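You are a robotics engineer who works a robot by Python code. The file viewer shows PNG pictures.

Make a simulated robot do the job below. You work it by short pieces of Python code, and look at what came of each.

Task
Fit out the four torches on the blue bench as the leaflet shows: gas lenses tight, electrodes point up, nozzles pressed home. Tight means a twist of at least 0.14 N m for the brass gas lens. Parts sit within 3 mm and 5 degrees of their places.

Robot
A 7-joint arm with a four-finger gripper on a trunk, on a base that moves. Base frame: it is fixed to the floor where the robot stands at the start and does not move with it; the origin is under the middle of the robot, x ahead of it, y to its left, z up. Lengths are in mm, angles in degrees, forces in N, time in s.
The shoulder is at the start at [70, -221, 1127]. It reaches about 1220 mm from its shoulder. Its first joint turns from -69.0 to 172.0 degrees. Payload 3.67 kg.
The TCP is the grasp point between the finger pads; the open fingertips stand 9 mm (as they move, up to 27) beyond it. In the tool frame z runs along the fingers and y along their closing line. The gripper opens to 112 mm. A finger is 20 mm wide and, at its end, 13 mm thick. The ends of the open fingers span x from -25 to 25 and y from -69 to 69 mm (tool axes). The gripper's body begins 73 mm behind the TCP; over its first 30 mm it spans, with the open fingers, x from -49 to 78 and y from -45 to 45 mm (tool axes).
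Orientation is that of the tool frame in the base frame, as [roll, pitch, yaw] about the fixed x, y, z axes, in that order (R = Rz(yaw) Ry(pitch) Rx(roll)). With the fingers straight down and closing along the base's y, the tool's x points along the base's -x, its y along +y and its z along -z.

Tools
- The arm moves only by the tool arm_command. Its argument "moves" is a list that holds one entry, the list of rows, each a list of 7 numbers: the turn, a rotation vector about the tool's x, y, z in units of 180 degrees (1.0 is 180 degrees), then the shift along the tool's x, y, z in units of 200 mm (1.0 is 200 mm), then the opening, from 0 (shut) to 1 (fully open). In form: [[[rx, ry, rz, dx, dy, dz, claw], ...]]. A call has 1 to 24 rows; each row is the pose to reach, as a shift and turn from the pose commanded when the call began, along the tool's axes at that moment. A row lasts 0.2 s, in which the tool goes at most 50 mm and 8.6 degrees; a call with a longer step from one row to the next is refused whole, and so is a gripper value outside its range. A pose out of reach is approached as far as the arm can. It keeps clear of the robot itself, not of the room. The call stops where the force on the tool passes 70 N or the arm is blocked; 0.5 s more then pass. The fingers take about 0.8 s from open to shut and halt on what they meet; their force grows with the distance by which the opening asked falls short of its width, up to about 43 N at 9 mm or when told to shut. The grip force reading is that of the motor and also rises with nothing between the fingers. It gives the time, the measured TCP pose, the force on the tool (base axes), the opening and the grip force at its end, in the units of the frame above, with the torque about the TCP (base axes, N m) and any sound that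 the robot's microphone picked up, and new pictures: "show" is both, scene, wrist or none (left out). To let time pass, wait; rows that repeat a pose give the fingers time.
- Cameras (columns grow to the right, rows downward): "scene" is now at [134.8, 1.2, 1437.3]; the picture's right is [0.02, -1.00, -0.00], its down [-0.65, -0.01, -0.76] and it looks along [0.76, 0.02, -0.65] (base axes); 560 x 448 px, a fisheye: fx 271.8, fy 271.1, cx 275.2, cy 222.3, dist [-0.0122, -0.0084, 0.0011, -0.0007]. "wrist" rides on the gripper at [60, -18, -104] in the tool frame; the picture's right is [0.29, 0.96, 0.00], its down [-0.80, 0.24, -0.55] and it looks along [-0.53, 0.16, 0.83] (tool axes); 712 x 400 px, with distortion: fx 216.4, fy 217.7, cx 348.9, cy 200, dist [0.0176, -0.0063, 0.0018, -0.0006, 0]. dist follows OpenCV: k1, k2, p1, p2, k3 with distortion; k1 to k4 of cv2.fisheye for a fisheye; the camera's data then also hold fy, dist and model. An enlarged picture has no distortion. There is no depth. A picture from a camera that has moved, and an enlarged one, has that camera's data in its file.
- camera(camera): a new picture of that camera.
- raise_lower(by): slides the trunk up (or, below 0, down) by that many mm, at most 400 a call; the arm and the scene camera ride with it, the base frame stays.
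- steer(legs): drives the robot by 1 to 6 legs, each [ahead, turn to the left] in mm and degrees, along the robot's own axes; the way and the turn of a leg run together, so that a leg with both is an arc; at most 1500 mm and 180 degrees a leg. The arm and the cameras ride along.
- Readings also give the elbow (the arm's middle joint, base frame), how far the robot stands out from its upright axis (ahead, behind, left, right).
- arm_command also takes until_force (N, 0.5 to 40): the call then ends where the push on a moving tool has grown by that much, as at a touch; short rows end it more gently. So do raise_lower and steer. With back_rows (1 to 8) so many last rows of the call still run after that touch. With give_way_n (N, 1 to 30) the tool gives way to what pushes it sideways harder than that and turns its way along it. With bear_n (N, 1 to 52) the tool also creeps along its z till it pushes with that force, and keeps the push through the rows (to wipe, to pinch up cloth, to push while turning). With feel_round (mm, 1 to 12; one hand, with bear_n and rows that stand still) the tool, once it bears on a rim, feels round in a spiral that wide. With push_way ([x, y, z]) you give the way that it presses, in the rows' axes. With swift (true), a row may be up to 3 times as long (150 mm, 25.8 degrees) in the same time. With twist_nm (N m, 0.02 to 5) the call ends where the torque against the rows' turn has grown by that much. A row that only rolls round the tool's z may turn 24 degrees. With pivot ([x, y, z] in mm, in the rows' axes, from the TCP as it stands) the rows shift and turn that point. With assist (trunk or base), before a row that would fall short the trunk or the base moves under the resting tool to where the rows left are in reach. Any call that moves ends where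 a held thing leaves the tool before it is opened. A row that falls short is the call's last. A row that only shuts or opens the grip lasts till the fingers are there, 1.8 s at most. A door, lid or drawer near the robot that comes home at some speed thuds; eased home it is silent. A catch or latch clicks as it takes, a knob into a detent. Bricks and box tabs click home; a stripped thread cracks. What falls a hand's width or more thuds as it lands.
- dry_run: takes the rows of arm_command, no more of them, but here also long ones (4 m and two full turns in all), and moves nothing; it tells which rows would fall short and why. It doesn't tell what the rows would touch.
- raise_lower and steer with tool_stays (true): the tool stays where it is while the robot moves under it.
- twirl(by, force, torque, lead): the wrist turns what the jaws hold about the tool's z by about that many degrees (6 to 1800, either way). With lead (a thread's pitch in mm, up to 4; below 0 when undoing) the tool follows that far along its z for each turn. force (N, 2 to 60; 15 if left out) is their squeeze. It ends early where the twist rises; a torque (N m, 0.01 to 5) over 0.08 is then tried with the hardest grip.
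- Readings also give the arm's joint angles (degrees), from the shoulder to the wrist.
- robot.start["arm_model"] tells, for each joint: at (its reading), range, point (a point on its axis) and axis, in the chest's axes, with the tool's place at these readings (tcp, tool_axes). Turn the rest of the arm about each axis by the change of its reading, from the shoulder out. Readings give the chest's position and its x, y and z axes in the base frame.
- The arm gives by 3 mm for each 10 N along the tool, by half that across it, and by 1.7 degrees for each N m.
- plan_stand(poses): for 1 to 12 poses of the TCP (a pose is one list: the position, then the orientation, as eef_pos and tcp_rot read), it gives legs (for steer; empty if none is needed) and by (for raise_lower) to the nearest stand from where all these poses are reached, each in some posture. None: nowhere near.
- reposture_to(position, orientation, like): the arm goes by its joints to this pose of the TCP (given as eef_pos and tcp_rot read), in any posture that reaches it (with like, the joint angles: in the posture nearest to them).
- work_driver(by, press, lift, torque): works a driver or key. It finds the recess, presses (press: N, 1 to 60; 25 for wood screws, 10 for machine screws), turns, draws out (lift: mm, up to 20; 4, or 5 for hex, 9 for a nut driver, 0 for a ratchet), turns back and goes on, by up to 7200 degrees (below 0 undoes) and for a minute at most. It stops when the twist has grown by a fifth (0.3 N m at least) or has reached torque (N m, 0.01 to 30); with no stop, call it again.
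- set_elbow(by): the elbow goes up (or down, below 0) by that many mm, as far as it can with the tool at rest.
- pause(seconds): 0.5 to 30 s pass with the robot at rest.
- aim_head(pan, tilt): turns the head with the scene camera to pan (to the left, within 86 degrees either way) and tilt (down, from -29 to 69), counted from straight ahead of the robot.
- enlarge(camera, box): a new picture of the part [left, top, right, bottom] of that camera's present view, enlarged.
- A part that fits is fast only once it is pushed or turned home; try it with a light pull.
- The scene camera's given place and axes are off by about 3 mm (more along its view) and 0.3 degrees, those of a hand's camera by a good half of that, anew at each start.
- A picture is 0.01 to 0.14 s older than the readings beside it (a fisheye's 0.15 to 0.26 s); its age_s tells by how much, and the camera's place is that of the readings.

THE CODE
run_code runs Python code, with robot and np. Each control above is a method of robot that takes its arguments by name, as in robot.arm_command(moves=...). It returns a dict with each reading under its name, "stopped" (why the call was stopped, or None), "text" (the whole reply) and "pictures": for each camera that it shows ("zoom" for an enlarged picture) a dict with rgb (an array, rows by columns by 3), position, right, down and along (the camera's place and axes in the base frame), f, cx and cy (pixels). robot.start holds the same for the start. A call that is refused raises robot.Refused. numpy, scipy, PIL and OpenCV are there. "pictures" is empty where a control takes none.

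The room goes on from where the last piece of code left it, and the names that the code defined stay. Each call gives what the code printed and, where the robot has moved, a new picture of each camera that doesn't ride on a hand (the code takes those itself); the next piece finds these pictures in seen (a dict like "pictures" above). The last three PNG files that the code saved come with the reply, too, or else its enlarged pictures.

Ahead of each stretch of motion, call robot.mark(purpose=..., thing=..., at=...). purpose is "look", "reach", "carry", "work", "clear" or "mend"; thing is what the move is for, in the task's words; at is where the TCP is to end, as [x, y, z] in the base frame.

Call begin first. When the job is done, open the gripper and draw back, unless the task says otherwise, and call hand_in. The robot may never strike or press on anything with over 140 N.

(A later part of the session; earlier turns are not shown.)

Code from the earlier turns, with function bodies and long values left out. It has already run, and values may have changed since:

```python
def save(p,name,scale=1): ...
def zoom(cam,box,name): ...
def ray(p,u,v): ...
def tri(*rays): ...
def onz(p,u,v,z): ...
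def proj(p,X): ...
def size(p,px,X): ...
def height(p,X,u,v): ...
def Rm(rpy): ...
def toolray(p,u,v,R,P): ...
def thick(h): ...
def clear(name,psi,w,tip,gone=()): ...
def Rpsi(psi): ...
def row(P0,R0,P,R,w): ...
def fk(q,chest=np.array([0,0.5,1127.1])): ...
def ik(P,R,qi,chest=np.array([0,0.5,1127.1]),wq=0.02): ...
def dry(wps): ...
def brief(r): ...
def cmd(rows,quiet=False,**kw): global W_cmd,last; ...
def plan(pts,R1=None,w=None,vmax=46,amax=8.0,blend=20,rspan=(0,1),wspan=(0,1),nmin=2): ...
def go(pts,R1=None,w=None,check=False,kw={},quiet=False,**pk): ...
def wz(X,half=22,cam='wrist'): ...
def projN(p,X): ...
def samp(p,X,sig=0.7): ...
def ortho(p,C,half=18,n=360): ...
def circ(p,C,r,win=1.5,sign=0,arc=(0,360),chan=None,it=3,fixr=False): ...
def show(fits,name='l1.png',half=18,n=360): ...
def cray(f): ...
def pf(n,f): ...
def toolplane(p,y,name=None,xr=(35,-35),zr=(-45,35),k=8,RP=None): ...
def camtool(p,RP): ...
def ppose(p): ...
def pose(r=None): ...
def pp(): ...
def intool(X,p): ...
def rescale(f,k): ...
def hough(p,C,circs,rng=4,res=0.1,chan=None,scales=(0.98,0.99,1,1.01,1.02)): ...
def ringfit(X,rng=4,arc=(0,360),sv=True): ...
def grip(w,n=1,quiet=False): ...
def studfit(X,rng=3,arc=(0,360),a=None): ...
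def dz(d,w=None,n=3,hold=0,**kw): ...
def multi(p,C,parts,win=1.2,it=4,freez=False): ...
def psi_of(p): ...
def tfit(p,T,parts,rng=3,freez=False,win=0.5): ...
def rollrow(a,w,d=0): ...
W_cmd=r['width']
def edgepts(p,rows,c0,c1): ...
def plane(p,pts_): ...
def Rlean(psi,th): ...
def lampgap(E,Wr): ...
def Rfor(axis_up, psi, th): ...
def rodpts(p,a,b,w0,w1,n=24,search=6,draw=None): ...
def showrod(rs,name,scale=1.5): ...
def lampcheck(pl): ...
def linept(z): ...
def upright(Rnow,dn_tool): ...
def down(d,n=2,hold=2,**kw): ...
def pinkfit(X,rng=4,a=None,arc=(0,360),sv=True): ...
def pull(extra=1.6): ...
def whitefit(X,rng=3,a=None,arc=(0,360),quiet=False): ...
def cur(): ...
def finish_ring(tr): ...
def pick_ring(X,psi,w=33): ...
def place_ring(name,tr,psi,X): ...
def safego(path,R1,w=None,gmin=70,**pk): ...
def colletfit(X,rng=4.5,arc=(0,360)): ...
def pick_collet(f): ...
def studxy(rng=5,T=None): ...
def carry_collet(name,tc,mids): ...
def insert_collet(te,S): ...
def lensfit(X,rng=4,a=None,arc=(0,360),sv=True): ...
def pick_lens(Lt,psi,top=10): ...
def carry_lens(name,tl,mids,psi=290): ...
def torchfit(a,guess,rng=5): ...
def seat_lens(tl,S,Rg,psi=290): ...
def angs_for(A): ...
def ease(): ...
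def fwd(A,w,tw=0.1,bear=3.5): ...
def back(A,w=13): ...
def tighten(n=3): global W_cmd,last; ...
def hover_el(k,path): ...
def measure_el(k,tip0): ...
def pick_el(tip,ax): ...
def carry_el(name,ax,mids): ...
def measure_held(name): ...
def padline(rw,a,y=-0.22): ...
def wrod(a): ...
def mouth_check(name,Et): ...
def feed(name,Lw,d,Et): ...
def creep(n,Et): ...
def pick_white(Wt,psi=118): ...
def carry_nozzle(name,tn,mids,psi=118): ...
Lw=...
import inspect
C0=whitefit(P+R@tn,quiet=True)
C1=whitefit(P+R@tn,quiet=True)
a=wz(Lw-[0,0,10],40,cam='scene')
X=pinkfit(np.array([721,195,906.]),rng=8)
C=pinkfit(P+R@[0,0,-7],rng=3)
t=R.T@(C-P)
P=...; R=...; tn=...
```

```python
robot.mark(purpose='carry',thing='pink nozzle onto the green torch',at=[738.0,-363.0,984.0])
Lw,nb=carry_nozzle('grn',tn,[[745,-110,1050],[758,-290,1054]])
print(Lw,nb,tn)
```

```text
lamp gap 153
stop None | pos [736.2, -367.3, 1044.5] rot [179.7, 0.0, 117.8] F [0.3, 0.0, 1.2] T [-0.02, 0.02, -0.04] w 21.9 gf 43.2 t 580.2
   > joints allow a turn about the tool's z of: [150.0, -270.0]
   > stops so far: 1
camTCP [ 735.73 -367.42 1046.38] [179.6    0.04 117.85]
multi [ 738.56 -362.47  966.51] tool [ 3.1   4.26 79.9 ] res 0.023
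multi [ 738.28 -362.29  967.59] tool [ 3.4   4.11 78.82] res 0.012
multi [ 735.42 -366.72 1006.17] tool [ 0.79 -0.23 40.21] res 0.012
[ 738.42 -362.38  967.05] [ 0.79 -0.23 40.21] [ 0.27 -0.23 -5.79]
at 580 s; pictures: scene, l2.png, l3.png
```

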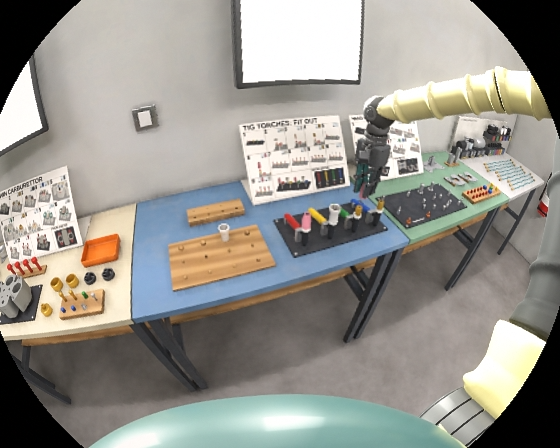

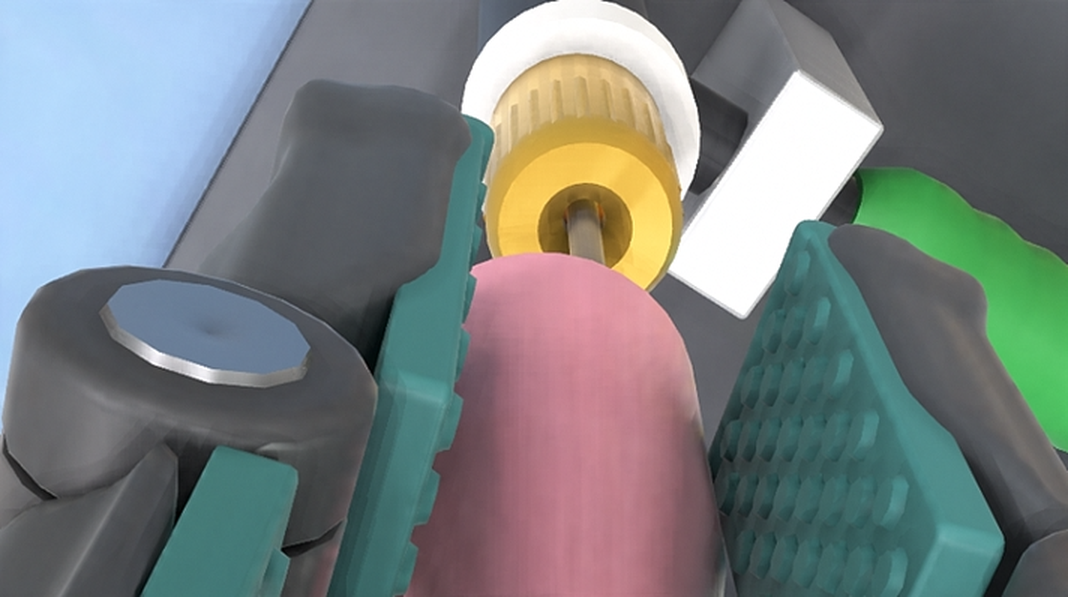

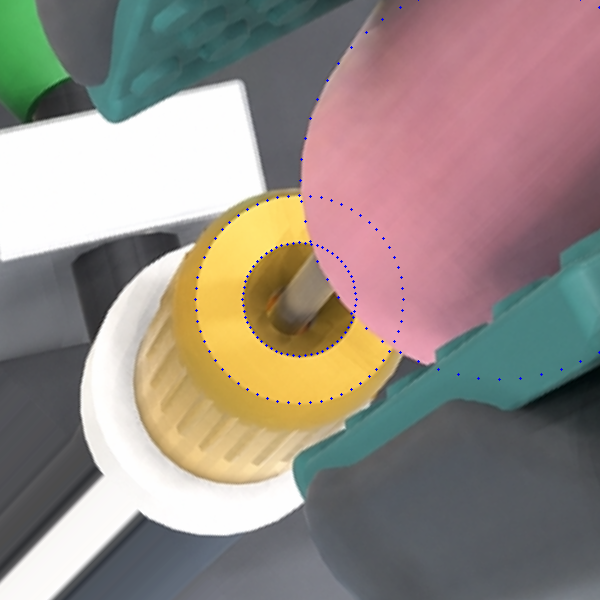

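```python
NB=np.array([0.45,-0.2,40.2]);R=Rpsi(118)
r=go([Lw+[0,0,28]-R@NB,Lw-[0,0,30]-R@NB],R,vmax=6,blend=2,kw=dict(until_force=6))
P,R=pose();print('foot',P+R@NB,'depth',Lw[2]-(P+R@NB)[2],r['stopped'])
a=wz(Lw-[0,0,10],50,cam='scene');save(a,'l1.png',1.2)
```

```text
stop stopped in row 14: the force on the tool changed by as much as was asked; the commanded pose now lies on the row's line, as far along as the tool got | pos [738.3, -363.3, 984.1] rot [-180.0, -0.1, 117.7] F [-1.8, -1.0, -2.7] T [-0.05, 0.05, 0.01] w 21.9 gf 43.1 t 583.7
   > joints allow a turn about the tool's z of: [150.0, -270.0]
   > stops so far: 1
   > stopped in row 14: the force on the tool changed by as much as was asked; the commanded pose now lies on the row's line, as far along as the tool got
foot [ 738.52 -362.    943.09] depth 23.951887124547397 stopped in row 14: the force on the tool changed by as much as was asked; the commanded pose now lies on the row's line, as far along as the tool got
at 584 s; pictures: scene, l1.png
```

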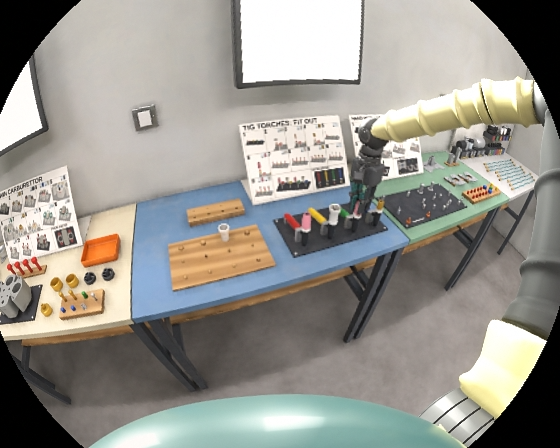

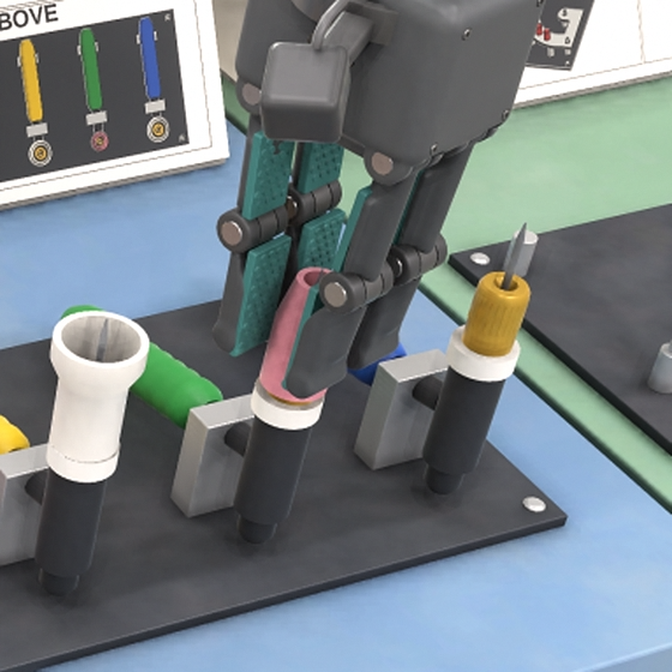

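```python
P,R=pose();robot.mark(purpose='work',thing='pink nozzle, pressed home on the green torch',at=[float(x) for x in P-[0,0,5]])
r=cmd([[0,0,0,0,0,0,W_cmd/112]]*8,bear_n=25)
P,R=pose();print('depth',Lw[2]-(P+R@NB)[2]);C0=pinkfit(P+R@tn,sv=False)
a=wz(Lw-[0,0,10],40,cam='scene');save(a,'l1.png',1.2)
```

```text
stop None | pos [739.0, -363.0, 979.3] rot [-179.9, 0.2, 117.8] F [-3.3, -2.9, 22.5] T [-0.19, 0.14, 0.0] w 21.9 gf 42.5 t 585.6
   > mean force: [-3.28, -3.54, 17.81]
   > joints allow a turn about the tool's z of: [150.0, -270.0]
   > heard: snap
   > stops so far: 1
depth 28.095109850360586
in C [ 738.8  -361.68  985.31] r 6.00 res 0.01
pink top [ 738.8  -361.68  985.31] in tool [ 0.48 -0.24 -6.16]
at 586 s; pictures: scene, l1.png
```

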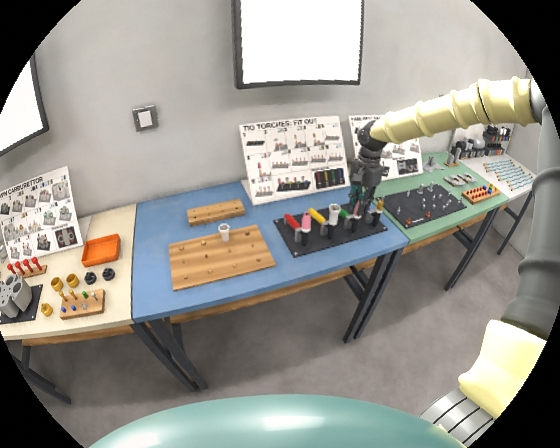

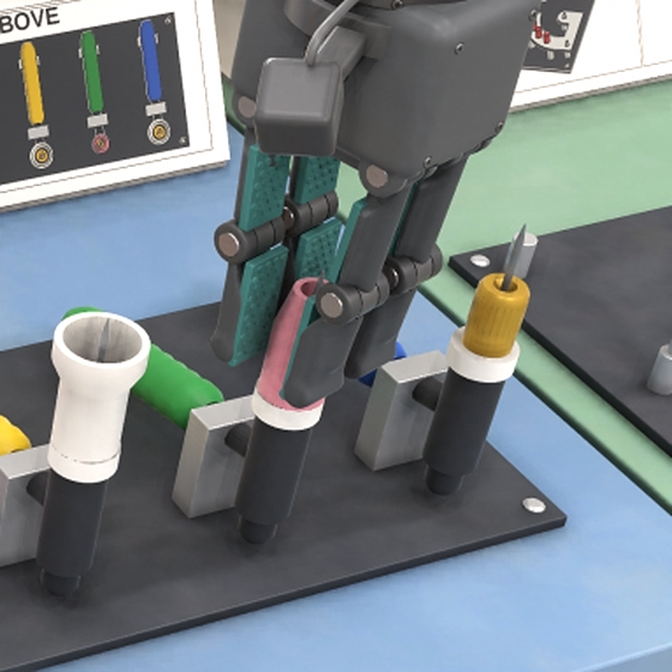

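```python
r=pull()
P,R=pose();print(P);C1=pinkfit(P+R@tn,sv=False);print(C1-C0)
a=wz(Lw-[0,0,10],40,cam='scene');save(a,'l1.png',1.2)
```

```text
stop None | pos [739.1, -363.1, 979.4] rot [-179.8, 0.0, 117.7] F [-2.0, -1.5, -0.9] T [-0.15, 0.04, 0.04] w 21.9 gf 43.0 t 586.7
   > mean force: [-1.79, -1.68, 0.12]
   > joints allow a turn about the tool's z of: [150.0, -270.0]
   > stops so far: 1
[ 737.33 -362.65  980.31]
in C [ 736.97 -362.37  986.35] r 6.00 res 0.01
pink top [ 736.97 -362.37  986.35] in tool [ 0.42 -0.21 -6.04]
[-1.83 -0.69  1.04]
at 587 s; pictures: scene, l1.png
```

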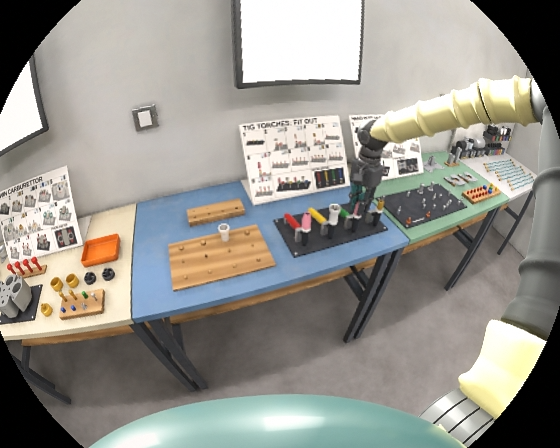

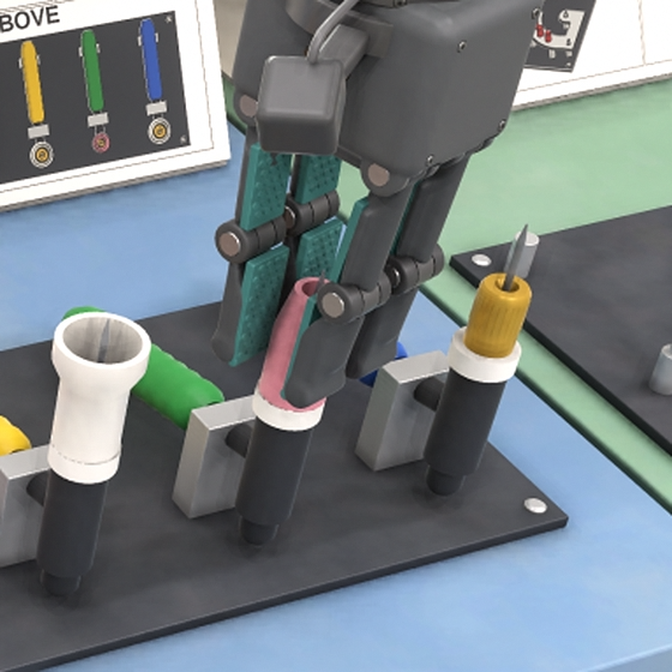

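```python
r=cmd([[0,0,0,0,0,-1.5/200,W_cmd/112]]*3)
P,R=pose();print(P,r['eef_pos'])
a=wz(Lw-[0,0,10],40,cam='scene');save(a,'l1.png',1.2)
```

```text
stop None | pos [739.2, -363.1, 979.4] rot [-179.8, -0.1, 117.7] F [-2.2, -1.7, -1.7] T [-0.12, 0.05, 0.03] w 21.9 gf 42.9 t 587.4
   > mean force: [-1.98, -1.12, -2.51]
   > joints allow a turn about the tool's z of: [150.0, -270.0]
   > stops so far: 1
[ 737.35 -362.72  980.32] [739.2, -363.1, 979.4]
at 587 s; pictures: scene, l1.png
```

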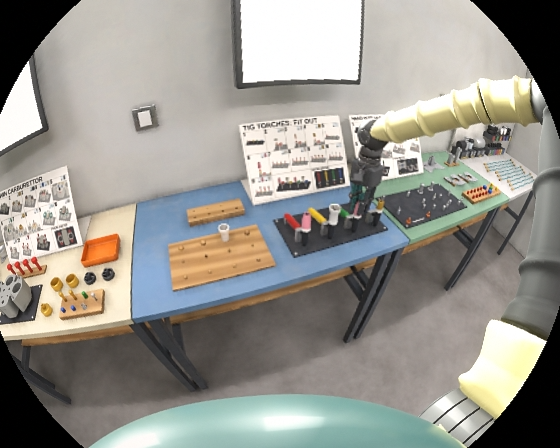

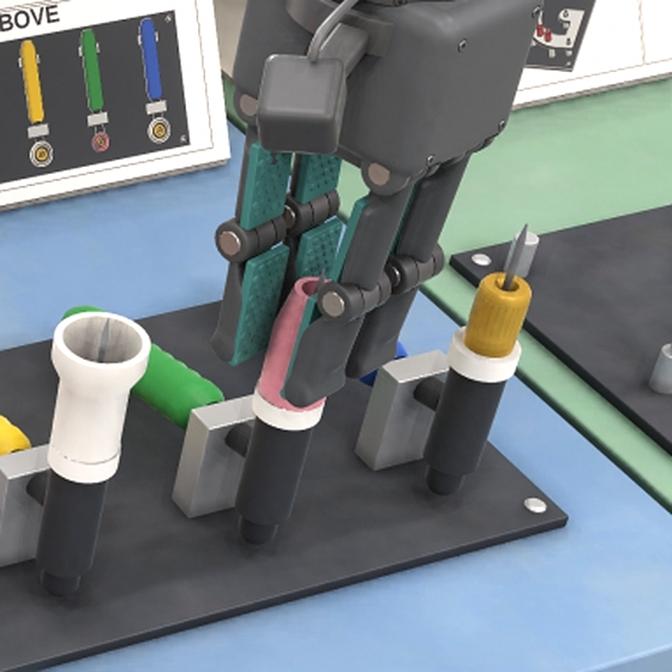

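```python
P,R=pose();R=Rpsi(118)
robot.mark(purpose='clear',thing='pink nozzle on the green torch',at=[float(P[0]),float(P[1]),1036.0])
grip(33)
P,_=pose()
go([[P[0],P[1],1036]],R,33,vmax=25)
robot.mark(purpose='reach',thing='white nozzle for the blue torch',at=[770.0,50.5,912.0])
safego([[745,-315,1047],[758,-140,1044],[769,20,975],[770,49,953]],R,45,blend=22,vmax=46,gmin=80)
Wt=whitefit(np.array([770,50.5,905.5]),rng=6)
```

```text
stop None | pos [739.2, -361.3, 979.2] rot [-179.8, -0.1, 117.7] F [-0.3, -0.3, 0.3] T [0.01, 0.02, 0.0] w 32.7 gf 0.1 t 588.1
   > mean force: [-0.49, -0.28, -0.75]
   > joints allow a turn about the tool's z of: [150.0, -270.0]
   > stops so far: 1
stop None | pos [737.8, -361.0, 1035.8] rot [-179.7, -0.2, 117.9] F [-0.2, -0.3, 0.7] T [-0.05, 0.03, 0.0] w 32.7 gf 0.0 t 589.3
   > joints allow a turn about the tool's z of: [150.0, -270.0]
   > stops so far: 1
lamp gap 140
stop None | pos [768.3, 49.8, 955.1] rot [179.7, 0.0, 118.1] F [-0.1, 0.5, 0.4] T [-0.01, 0.01, 0.02] w 43.6 gf 0.0 t 592.2
   > joints allow a turn about the tool's z of: [90.0, -300.0]
   > stops so far: 1
camTCP [769.75  49.4  954.33] [179.73   0.12 118.05]
white top [770.24  51.53 905.75] in tool [ 1.76  1.2  48.58] res 0.02 0.02 r 14.10
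at 592 s; pictures: scene, l1.png
```

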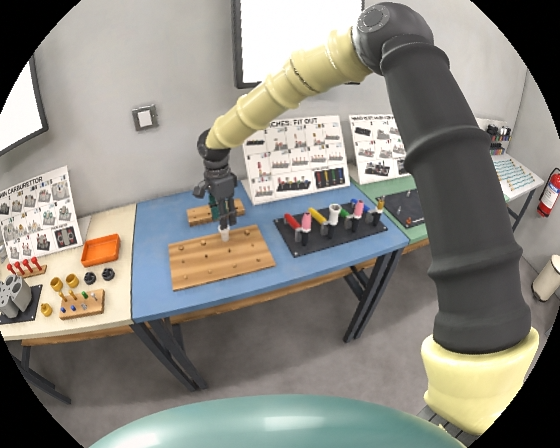

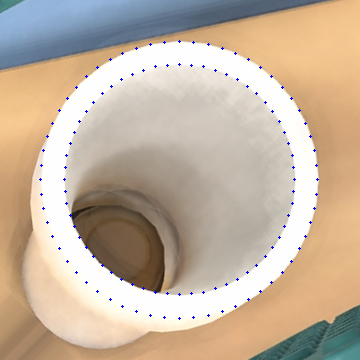

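```python
tn=pick_white(Wt);print(tn)
```

```text
stop None | pos [769.5, 50.0, 913.1] rot [179.8, -0.1, 117.9] F [-0.1, 0.2, -0.4] T [0.0, -0.04, -0.02] w 44.4 gf 0.1 t 593.5
   > joints allow a turn about the tool's z of: [90.0, -300.0]
   > stops so far: 1
white top [770.42  50.73 905.46] in tool [0.76 0.56 7.36] res 0.02 0.02 r 14.13
stop None | pos [769.1, 50.2, 913.7] rot [179.9, -0.1, 117.9] F [0.3, -0.1, 0.4] T [-0.01, 0.04, -0.02] w 32.5 gf 42.4 t 594.0
   > mean force: [-0.57, -0.17, -0.07]
   > joints allow a turn about the tool's z of: [90.0, -300.0]
   > stops so far: 1
white top [769.45  50.45 904.66] in tool [1.02 0.14 7.8 ] res 0.02 0.02 r 14.13
[1.02 0.14 7.8 ]
at 594 s; pictures: scene, l1.png
```

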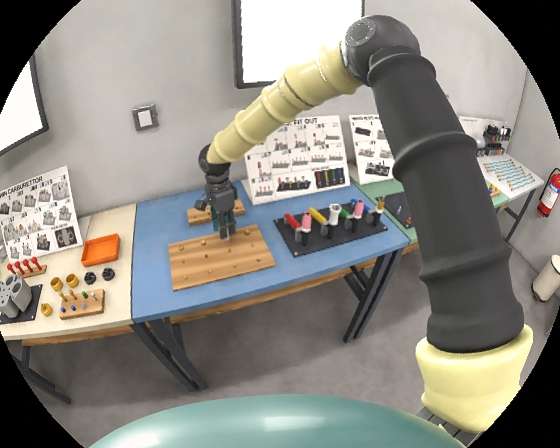

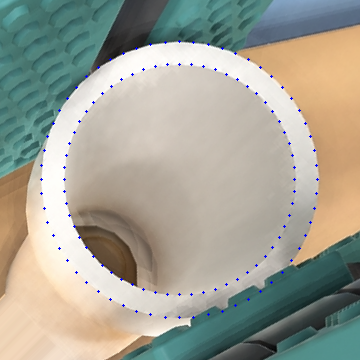

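```python
robot.mark(purpose='carry',thing='white nozzle onto the blue torch',at=[756.6,-451.4,997.0])
Lw,nb=carry_nozzle('blu',tn,[[768,-130,1060],[772,-370,1067]])
print(Lw,nb,tn)
```

```text
lamp gap 131
stop None | pos [757.4, -454.4, 1062.0] rot [-179.8, -0.4, 118.1] F [-0.2, 0.0, -0.6] T [0.02, -0.04, 0.01] w 31.6 gf 43.1 t 597.6
   > joints allow a turn about the tool's z of: [170.0, -260.0]
   > stops so far: 1
camTCP [ 757.43 -454.22 1062.31] [-179.73   -0.29  118.04]
multi [ 756.57 -449.66  966.51] tool [ 3.95  1.83 95.82] res 0.019
multi [ 756.37 -449.52  967.43] tool [ 4.17  1.72 94.89] res 0.011
multi [ 756.37 -453.54 1008.52] tool [ 0.82 -0.37 53.8 ] res 0.013
[ 756.47 -449.59  966.97] [ 0.82 -0.37 53.8 ] [1.02 0.14 7.8 ]
at 598 s; pictures: scene, l2.png, l3.png
```

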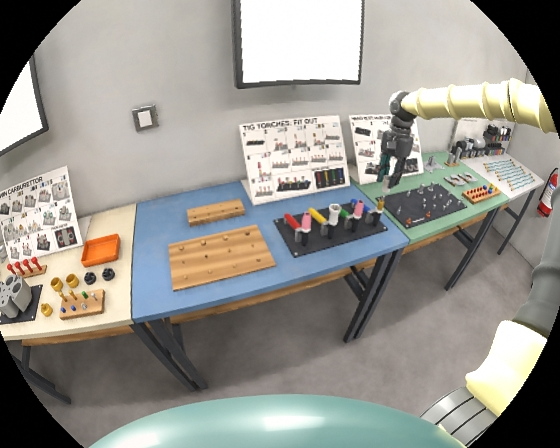

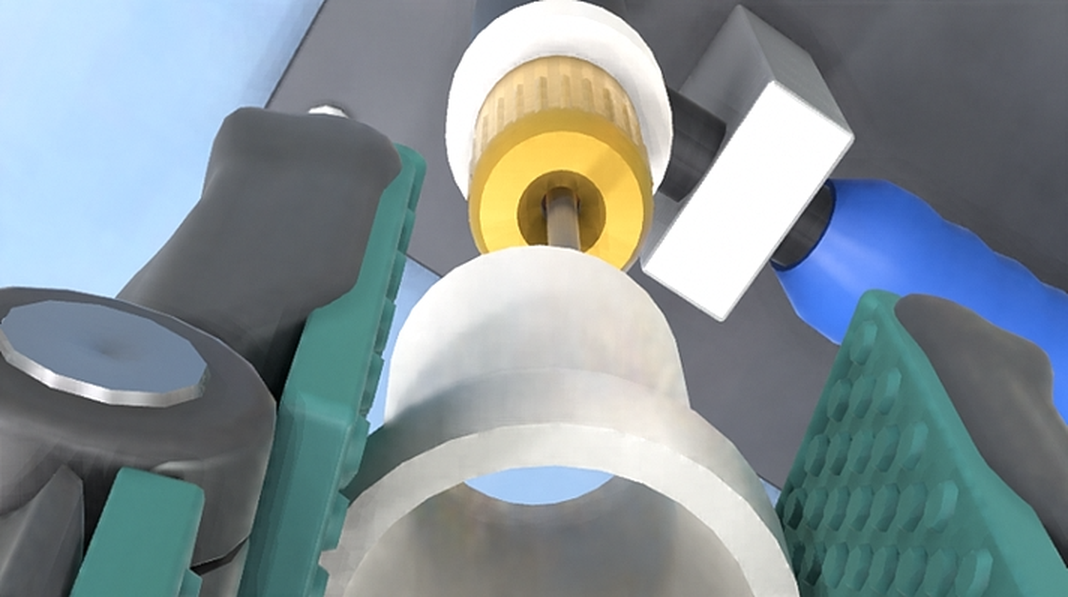

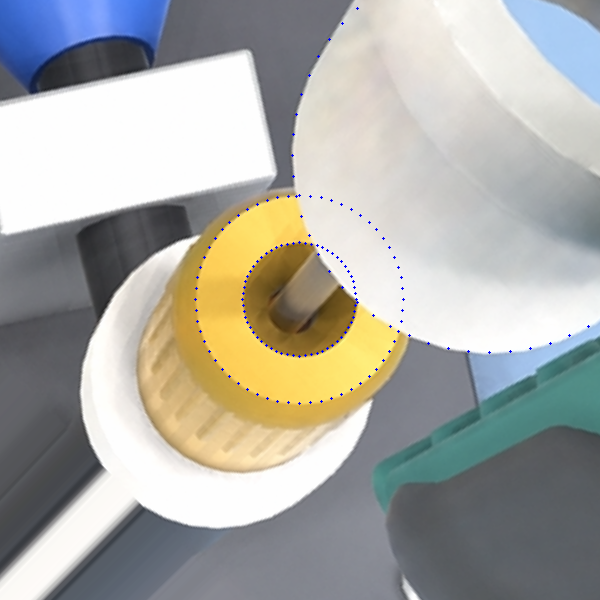

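```python
NB=np.array([0.75,-0.25,53.8]);R=Rpsi(118)
r=go([Lw+[0,0,28]-R@NB,Lw-[0,0,30]-R@NB],R,vmax=6,blend=2,kw=dict(until_force=6))
P,R=pose();print('foot',P+R@NB,'depth',Lw[2]-(P+R@NB)[2],r['stopped'])
a=wz(Lw-[0,0,10],50,cam='scene');save(a,'l1.png',1.2)
```

```text
stop stopped in row 14: the force on the tool changed by as much as was asked; the commanded pose now lies on the row's line, as far along as the tool got | pos [756.3, -453.0, 996.3] rot [179.9, -0.2, 118.0] F [-2.0, -1.2, -3.3] T [-0.07, 0.09, 0.01] w 31.6 gf 43.1 t 601.2
   > joints allow a turn about the tool's z of: [170.0, -260.0]
   > stops so far: 1
   > stopped in row 14: the force on the tool changed by as much as was asked; the commanded pose now lies on the row's line, as far along as the tool got
foot [ 756.75 -449.94  942.12] depth 24.8550216388345 stopped in row 14: the force on the tool changed by as much as was asked; the commanded pose now lies on the row's line, as far along as the tool got
at 601 s; pictures: scene, l1.png
```

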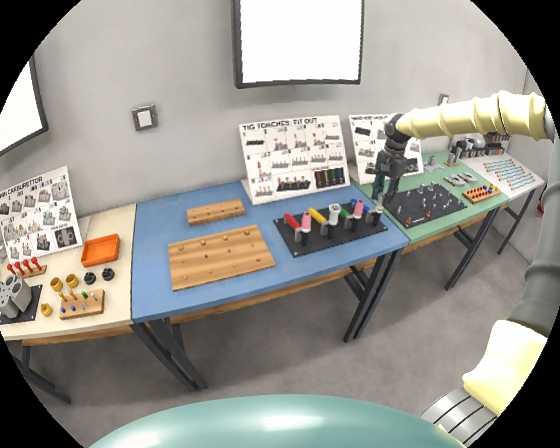

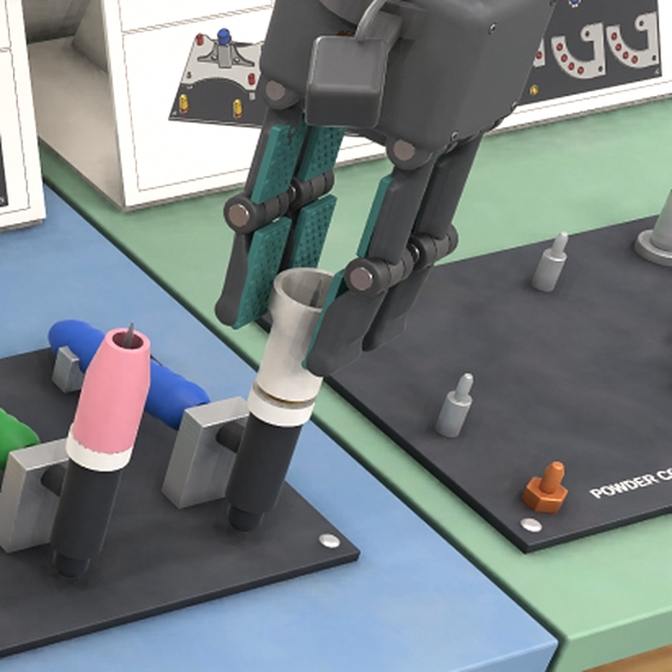

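```python
P,R=pose();robot.mark(purpose='work',thing='white nozzle, pressed home on the blue torch',at=[float(x) for x in P-[0,0,4]])
r=cmd([[0,0,0,0,0,0,W_cmd/112]]*8,bear_n=25)
P,R=pose();print('depth',Lw[2]-(P+R@NB)[2]);C0=whitefit(P+R@tn,quiet=True)
a=wz(Lw-[0,0,10],40,cam='scene');save(a,'l1.png',1.2)
```

```text
stop None | pos [757.2, -450.4, 991.4] rot [179.7, 0.3, 118.1] F [-3.1, -5.4, 24.6] T [-0.03, 0.05, 0.0] w 31.6 gf 42.8 t 603.0
   > mean force: [-2.45, -4.05, 17.27]
   > joints allow a turn about the tool's z of: [170.0, -260.0]
   > heard: snap
   > stops so far: 1
depth 27.914278383360397
white top [ 757.81 -450.69  985.37] in tool [0.36 0.14 7.49] res 0.02 0.02 r 14.13
at 603 s; pictures: scene, l1.png
```

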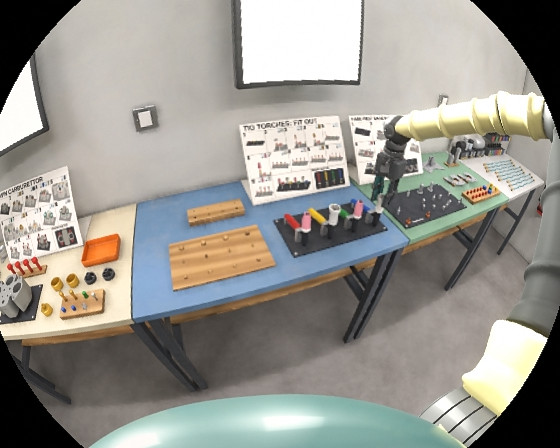

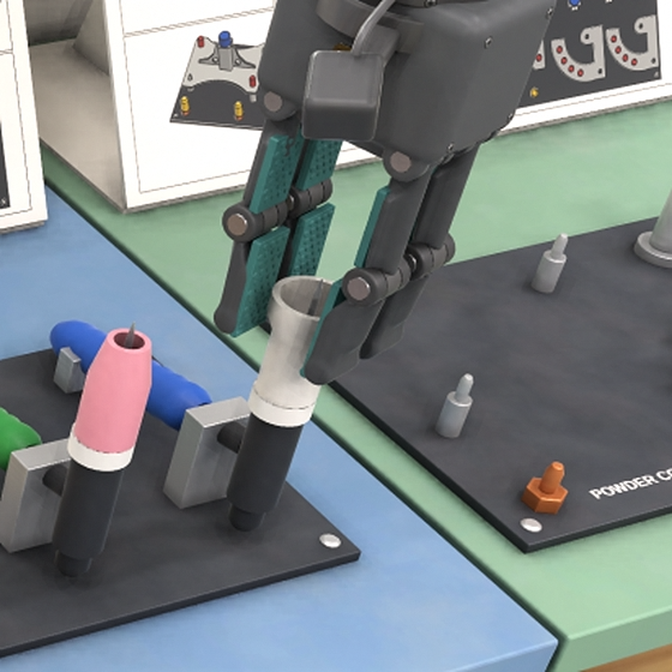

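```python
r=pull(extra=2.2)
P,R=pose();print(P,r['eef_pos']);C1=whitefit(P+R@tn,quiet=True);print(C1-C0)
a=wz(Lw-[0,0,10],40,cam='scene');save(a,'l1.png',1.2)
```

```text
stop None | pos [757.5, -450.5, 991.4] rot [-180.0, 0.1, 118.0] F [-1.2, -1.8, -2.1] T [-0.05, 0.04, 0.03] w 31.6 gf 43.0 t 604.1
   > mean force: [-1.27, -0.49, -1.42]
   > joints allow a turn about the tool's z of: [170.0, -260.0]
   > stops so far: 1
[ 758.46 -451.16  992.19] [757.5, -450.5, 991.4]
white top [ 758.5  -450.85  984.54] in tool [0.29 0.17 7.65] res 0.02 0.02 r 14.13
[ 0.69 -0.16 -0.83]
at 604 s; pictures: scene, l1.png
```

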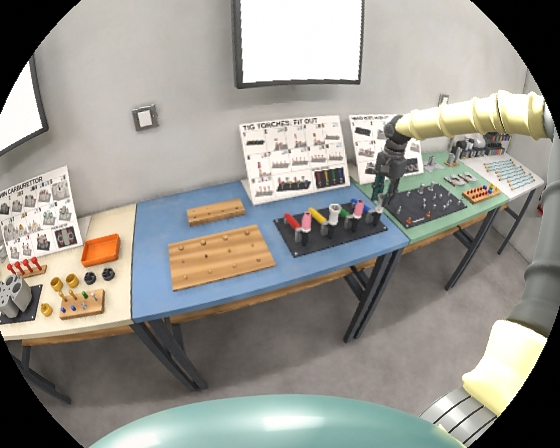

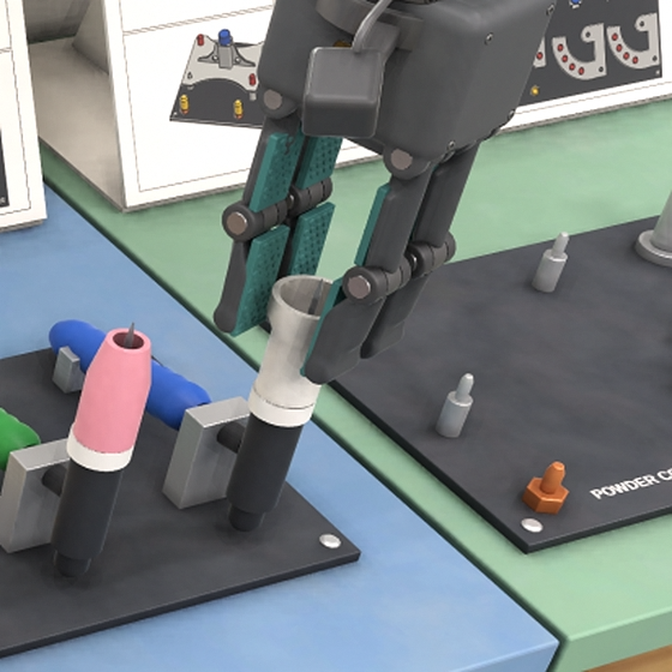

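```python
P,R=pose();R=Rpsi(118)
robot.mark(purpose='clear',thing='white nozzle on the blue torch',at=[640.0,-480.0,1110.0])
grip(45)
P,_=pose()
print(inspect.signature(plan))
path=[[P[0],P[1],1055],[640,-480,1110]]
safego(path,R,112,blend=14,vmax=36,gmin=80,wspan=(0.35,1.0))
a=robot.enlarge(camera='scene',box=[270,160,400,264])['pictures']['zoom'];save(a,'l1.png',1.6)
a=robot.enlarge(camera='scene',box=[236,108,356,204])['pictures']['zoom'];save(a,'l2.png',1.8)
```

```text
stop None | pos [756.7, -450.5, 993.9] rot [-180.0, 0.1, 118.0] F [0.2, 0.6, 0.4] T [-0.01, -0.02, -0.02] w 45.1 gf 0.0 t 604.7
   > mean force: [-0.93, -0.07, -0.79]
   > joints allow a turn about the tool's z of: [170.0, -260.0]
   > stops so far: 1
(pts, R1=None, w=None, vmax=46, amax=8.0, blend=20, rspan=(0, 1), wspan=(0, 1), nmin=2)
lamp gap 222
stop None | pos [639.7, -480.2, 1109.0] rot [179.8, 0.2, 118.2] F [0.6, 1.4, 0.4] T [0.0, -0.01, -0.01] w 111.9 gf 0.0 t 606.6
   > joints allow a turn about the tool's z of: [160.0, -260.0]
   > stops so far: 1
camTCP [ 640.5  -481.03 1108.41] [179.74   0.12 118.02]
at 607 s; pictures: scene, l1.png, l2.png
```

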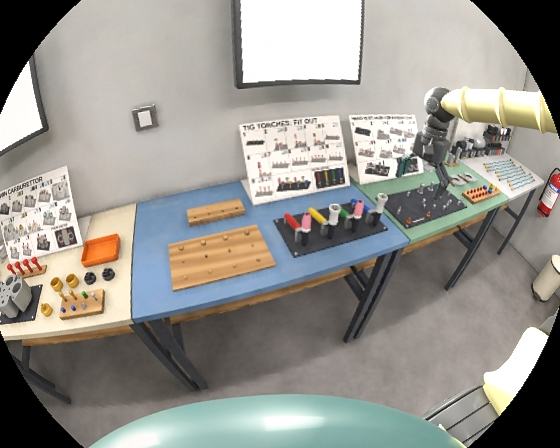

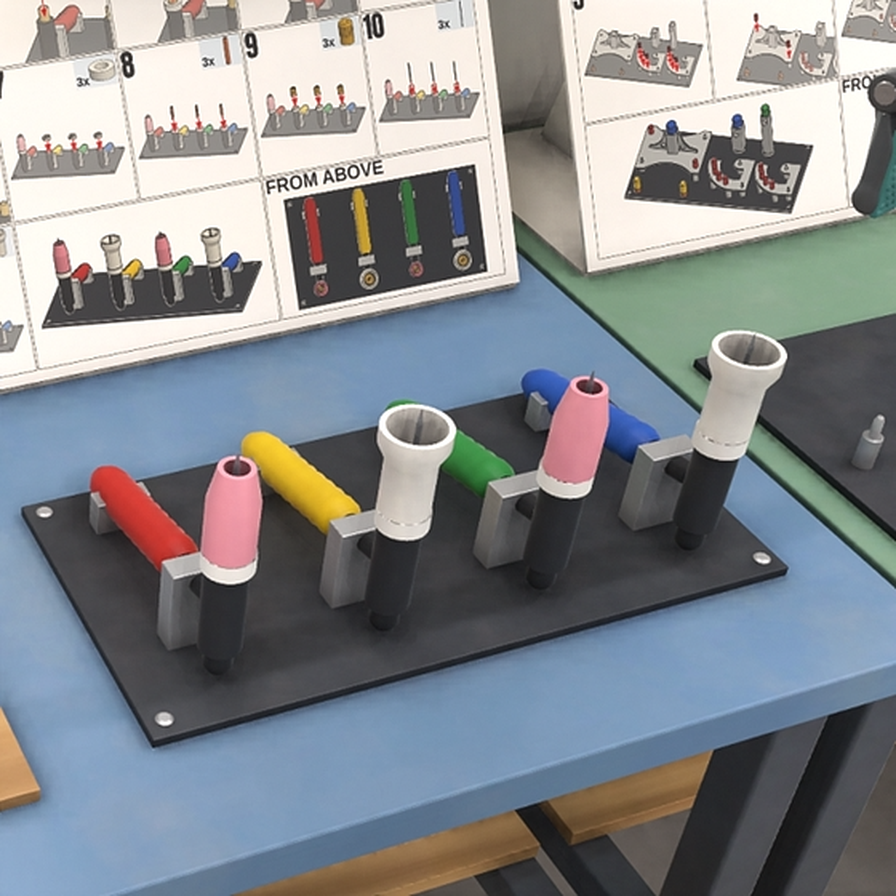

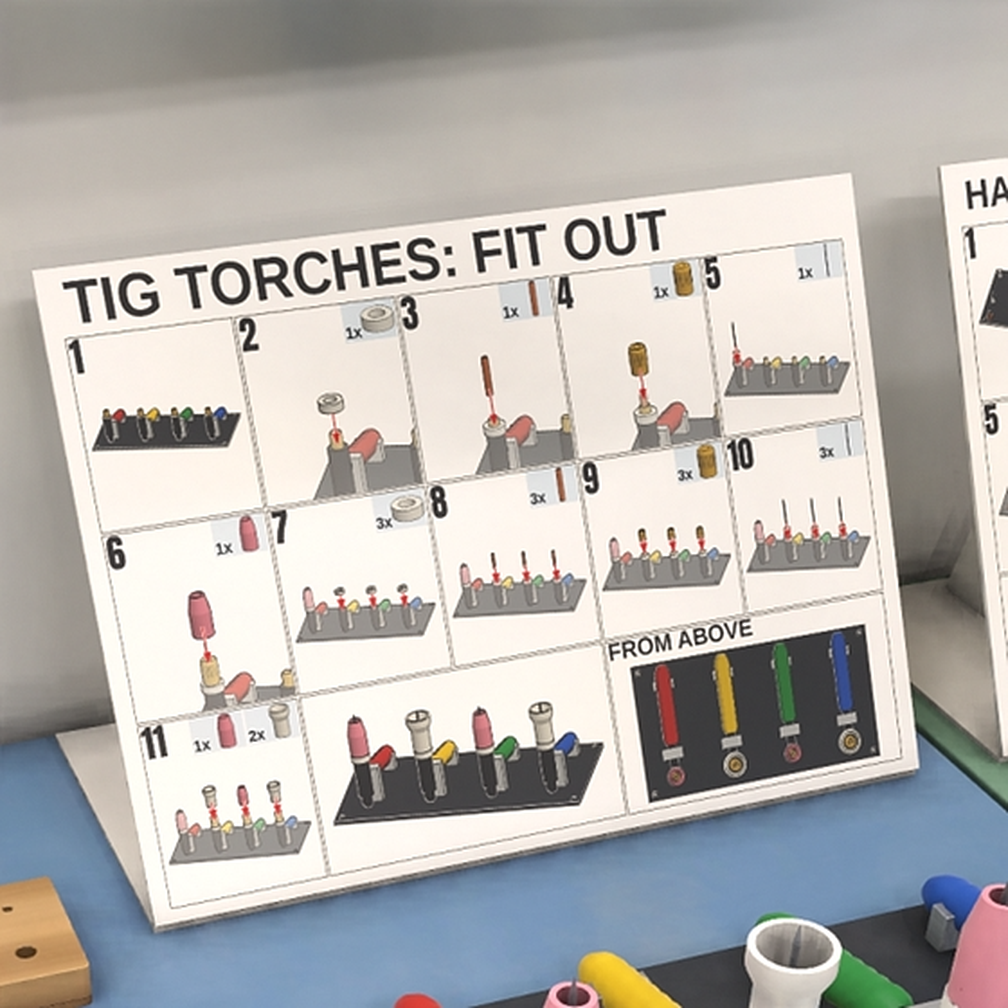

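```python
a=robot.enlarge(camera='scene',box=[155,185,290,295])['pictures']['zoom'];save(a,'l1.png',1.4)
a=robot.enlarge(camera='scene',box=[296,186,392,250])['pictures']['zoom'];save(a,'l2.png',2.0)
```

```text
at 607 s; pictures: l1.png, l2.png
```

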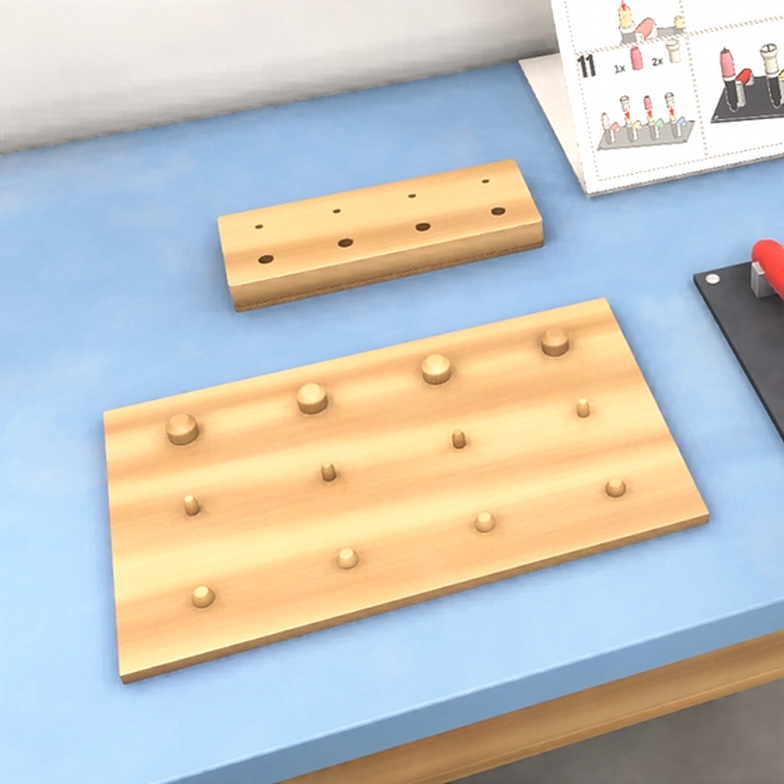

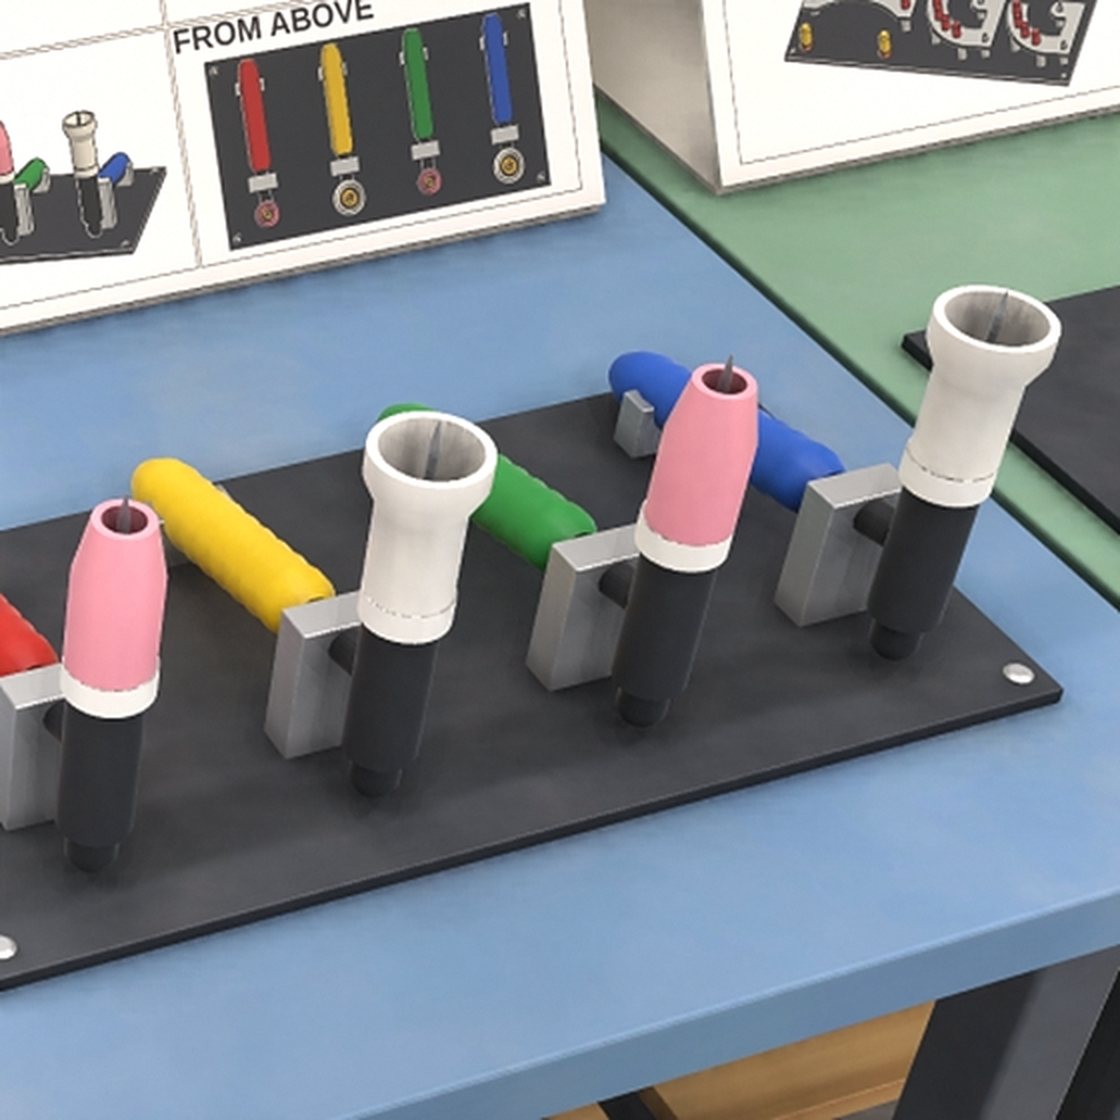

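Request:
hand_in()

```text
Handed in.
```

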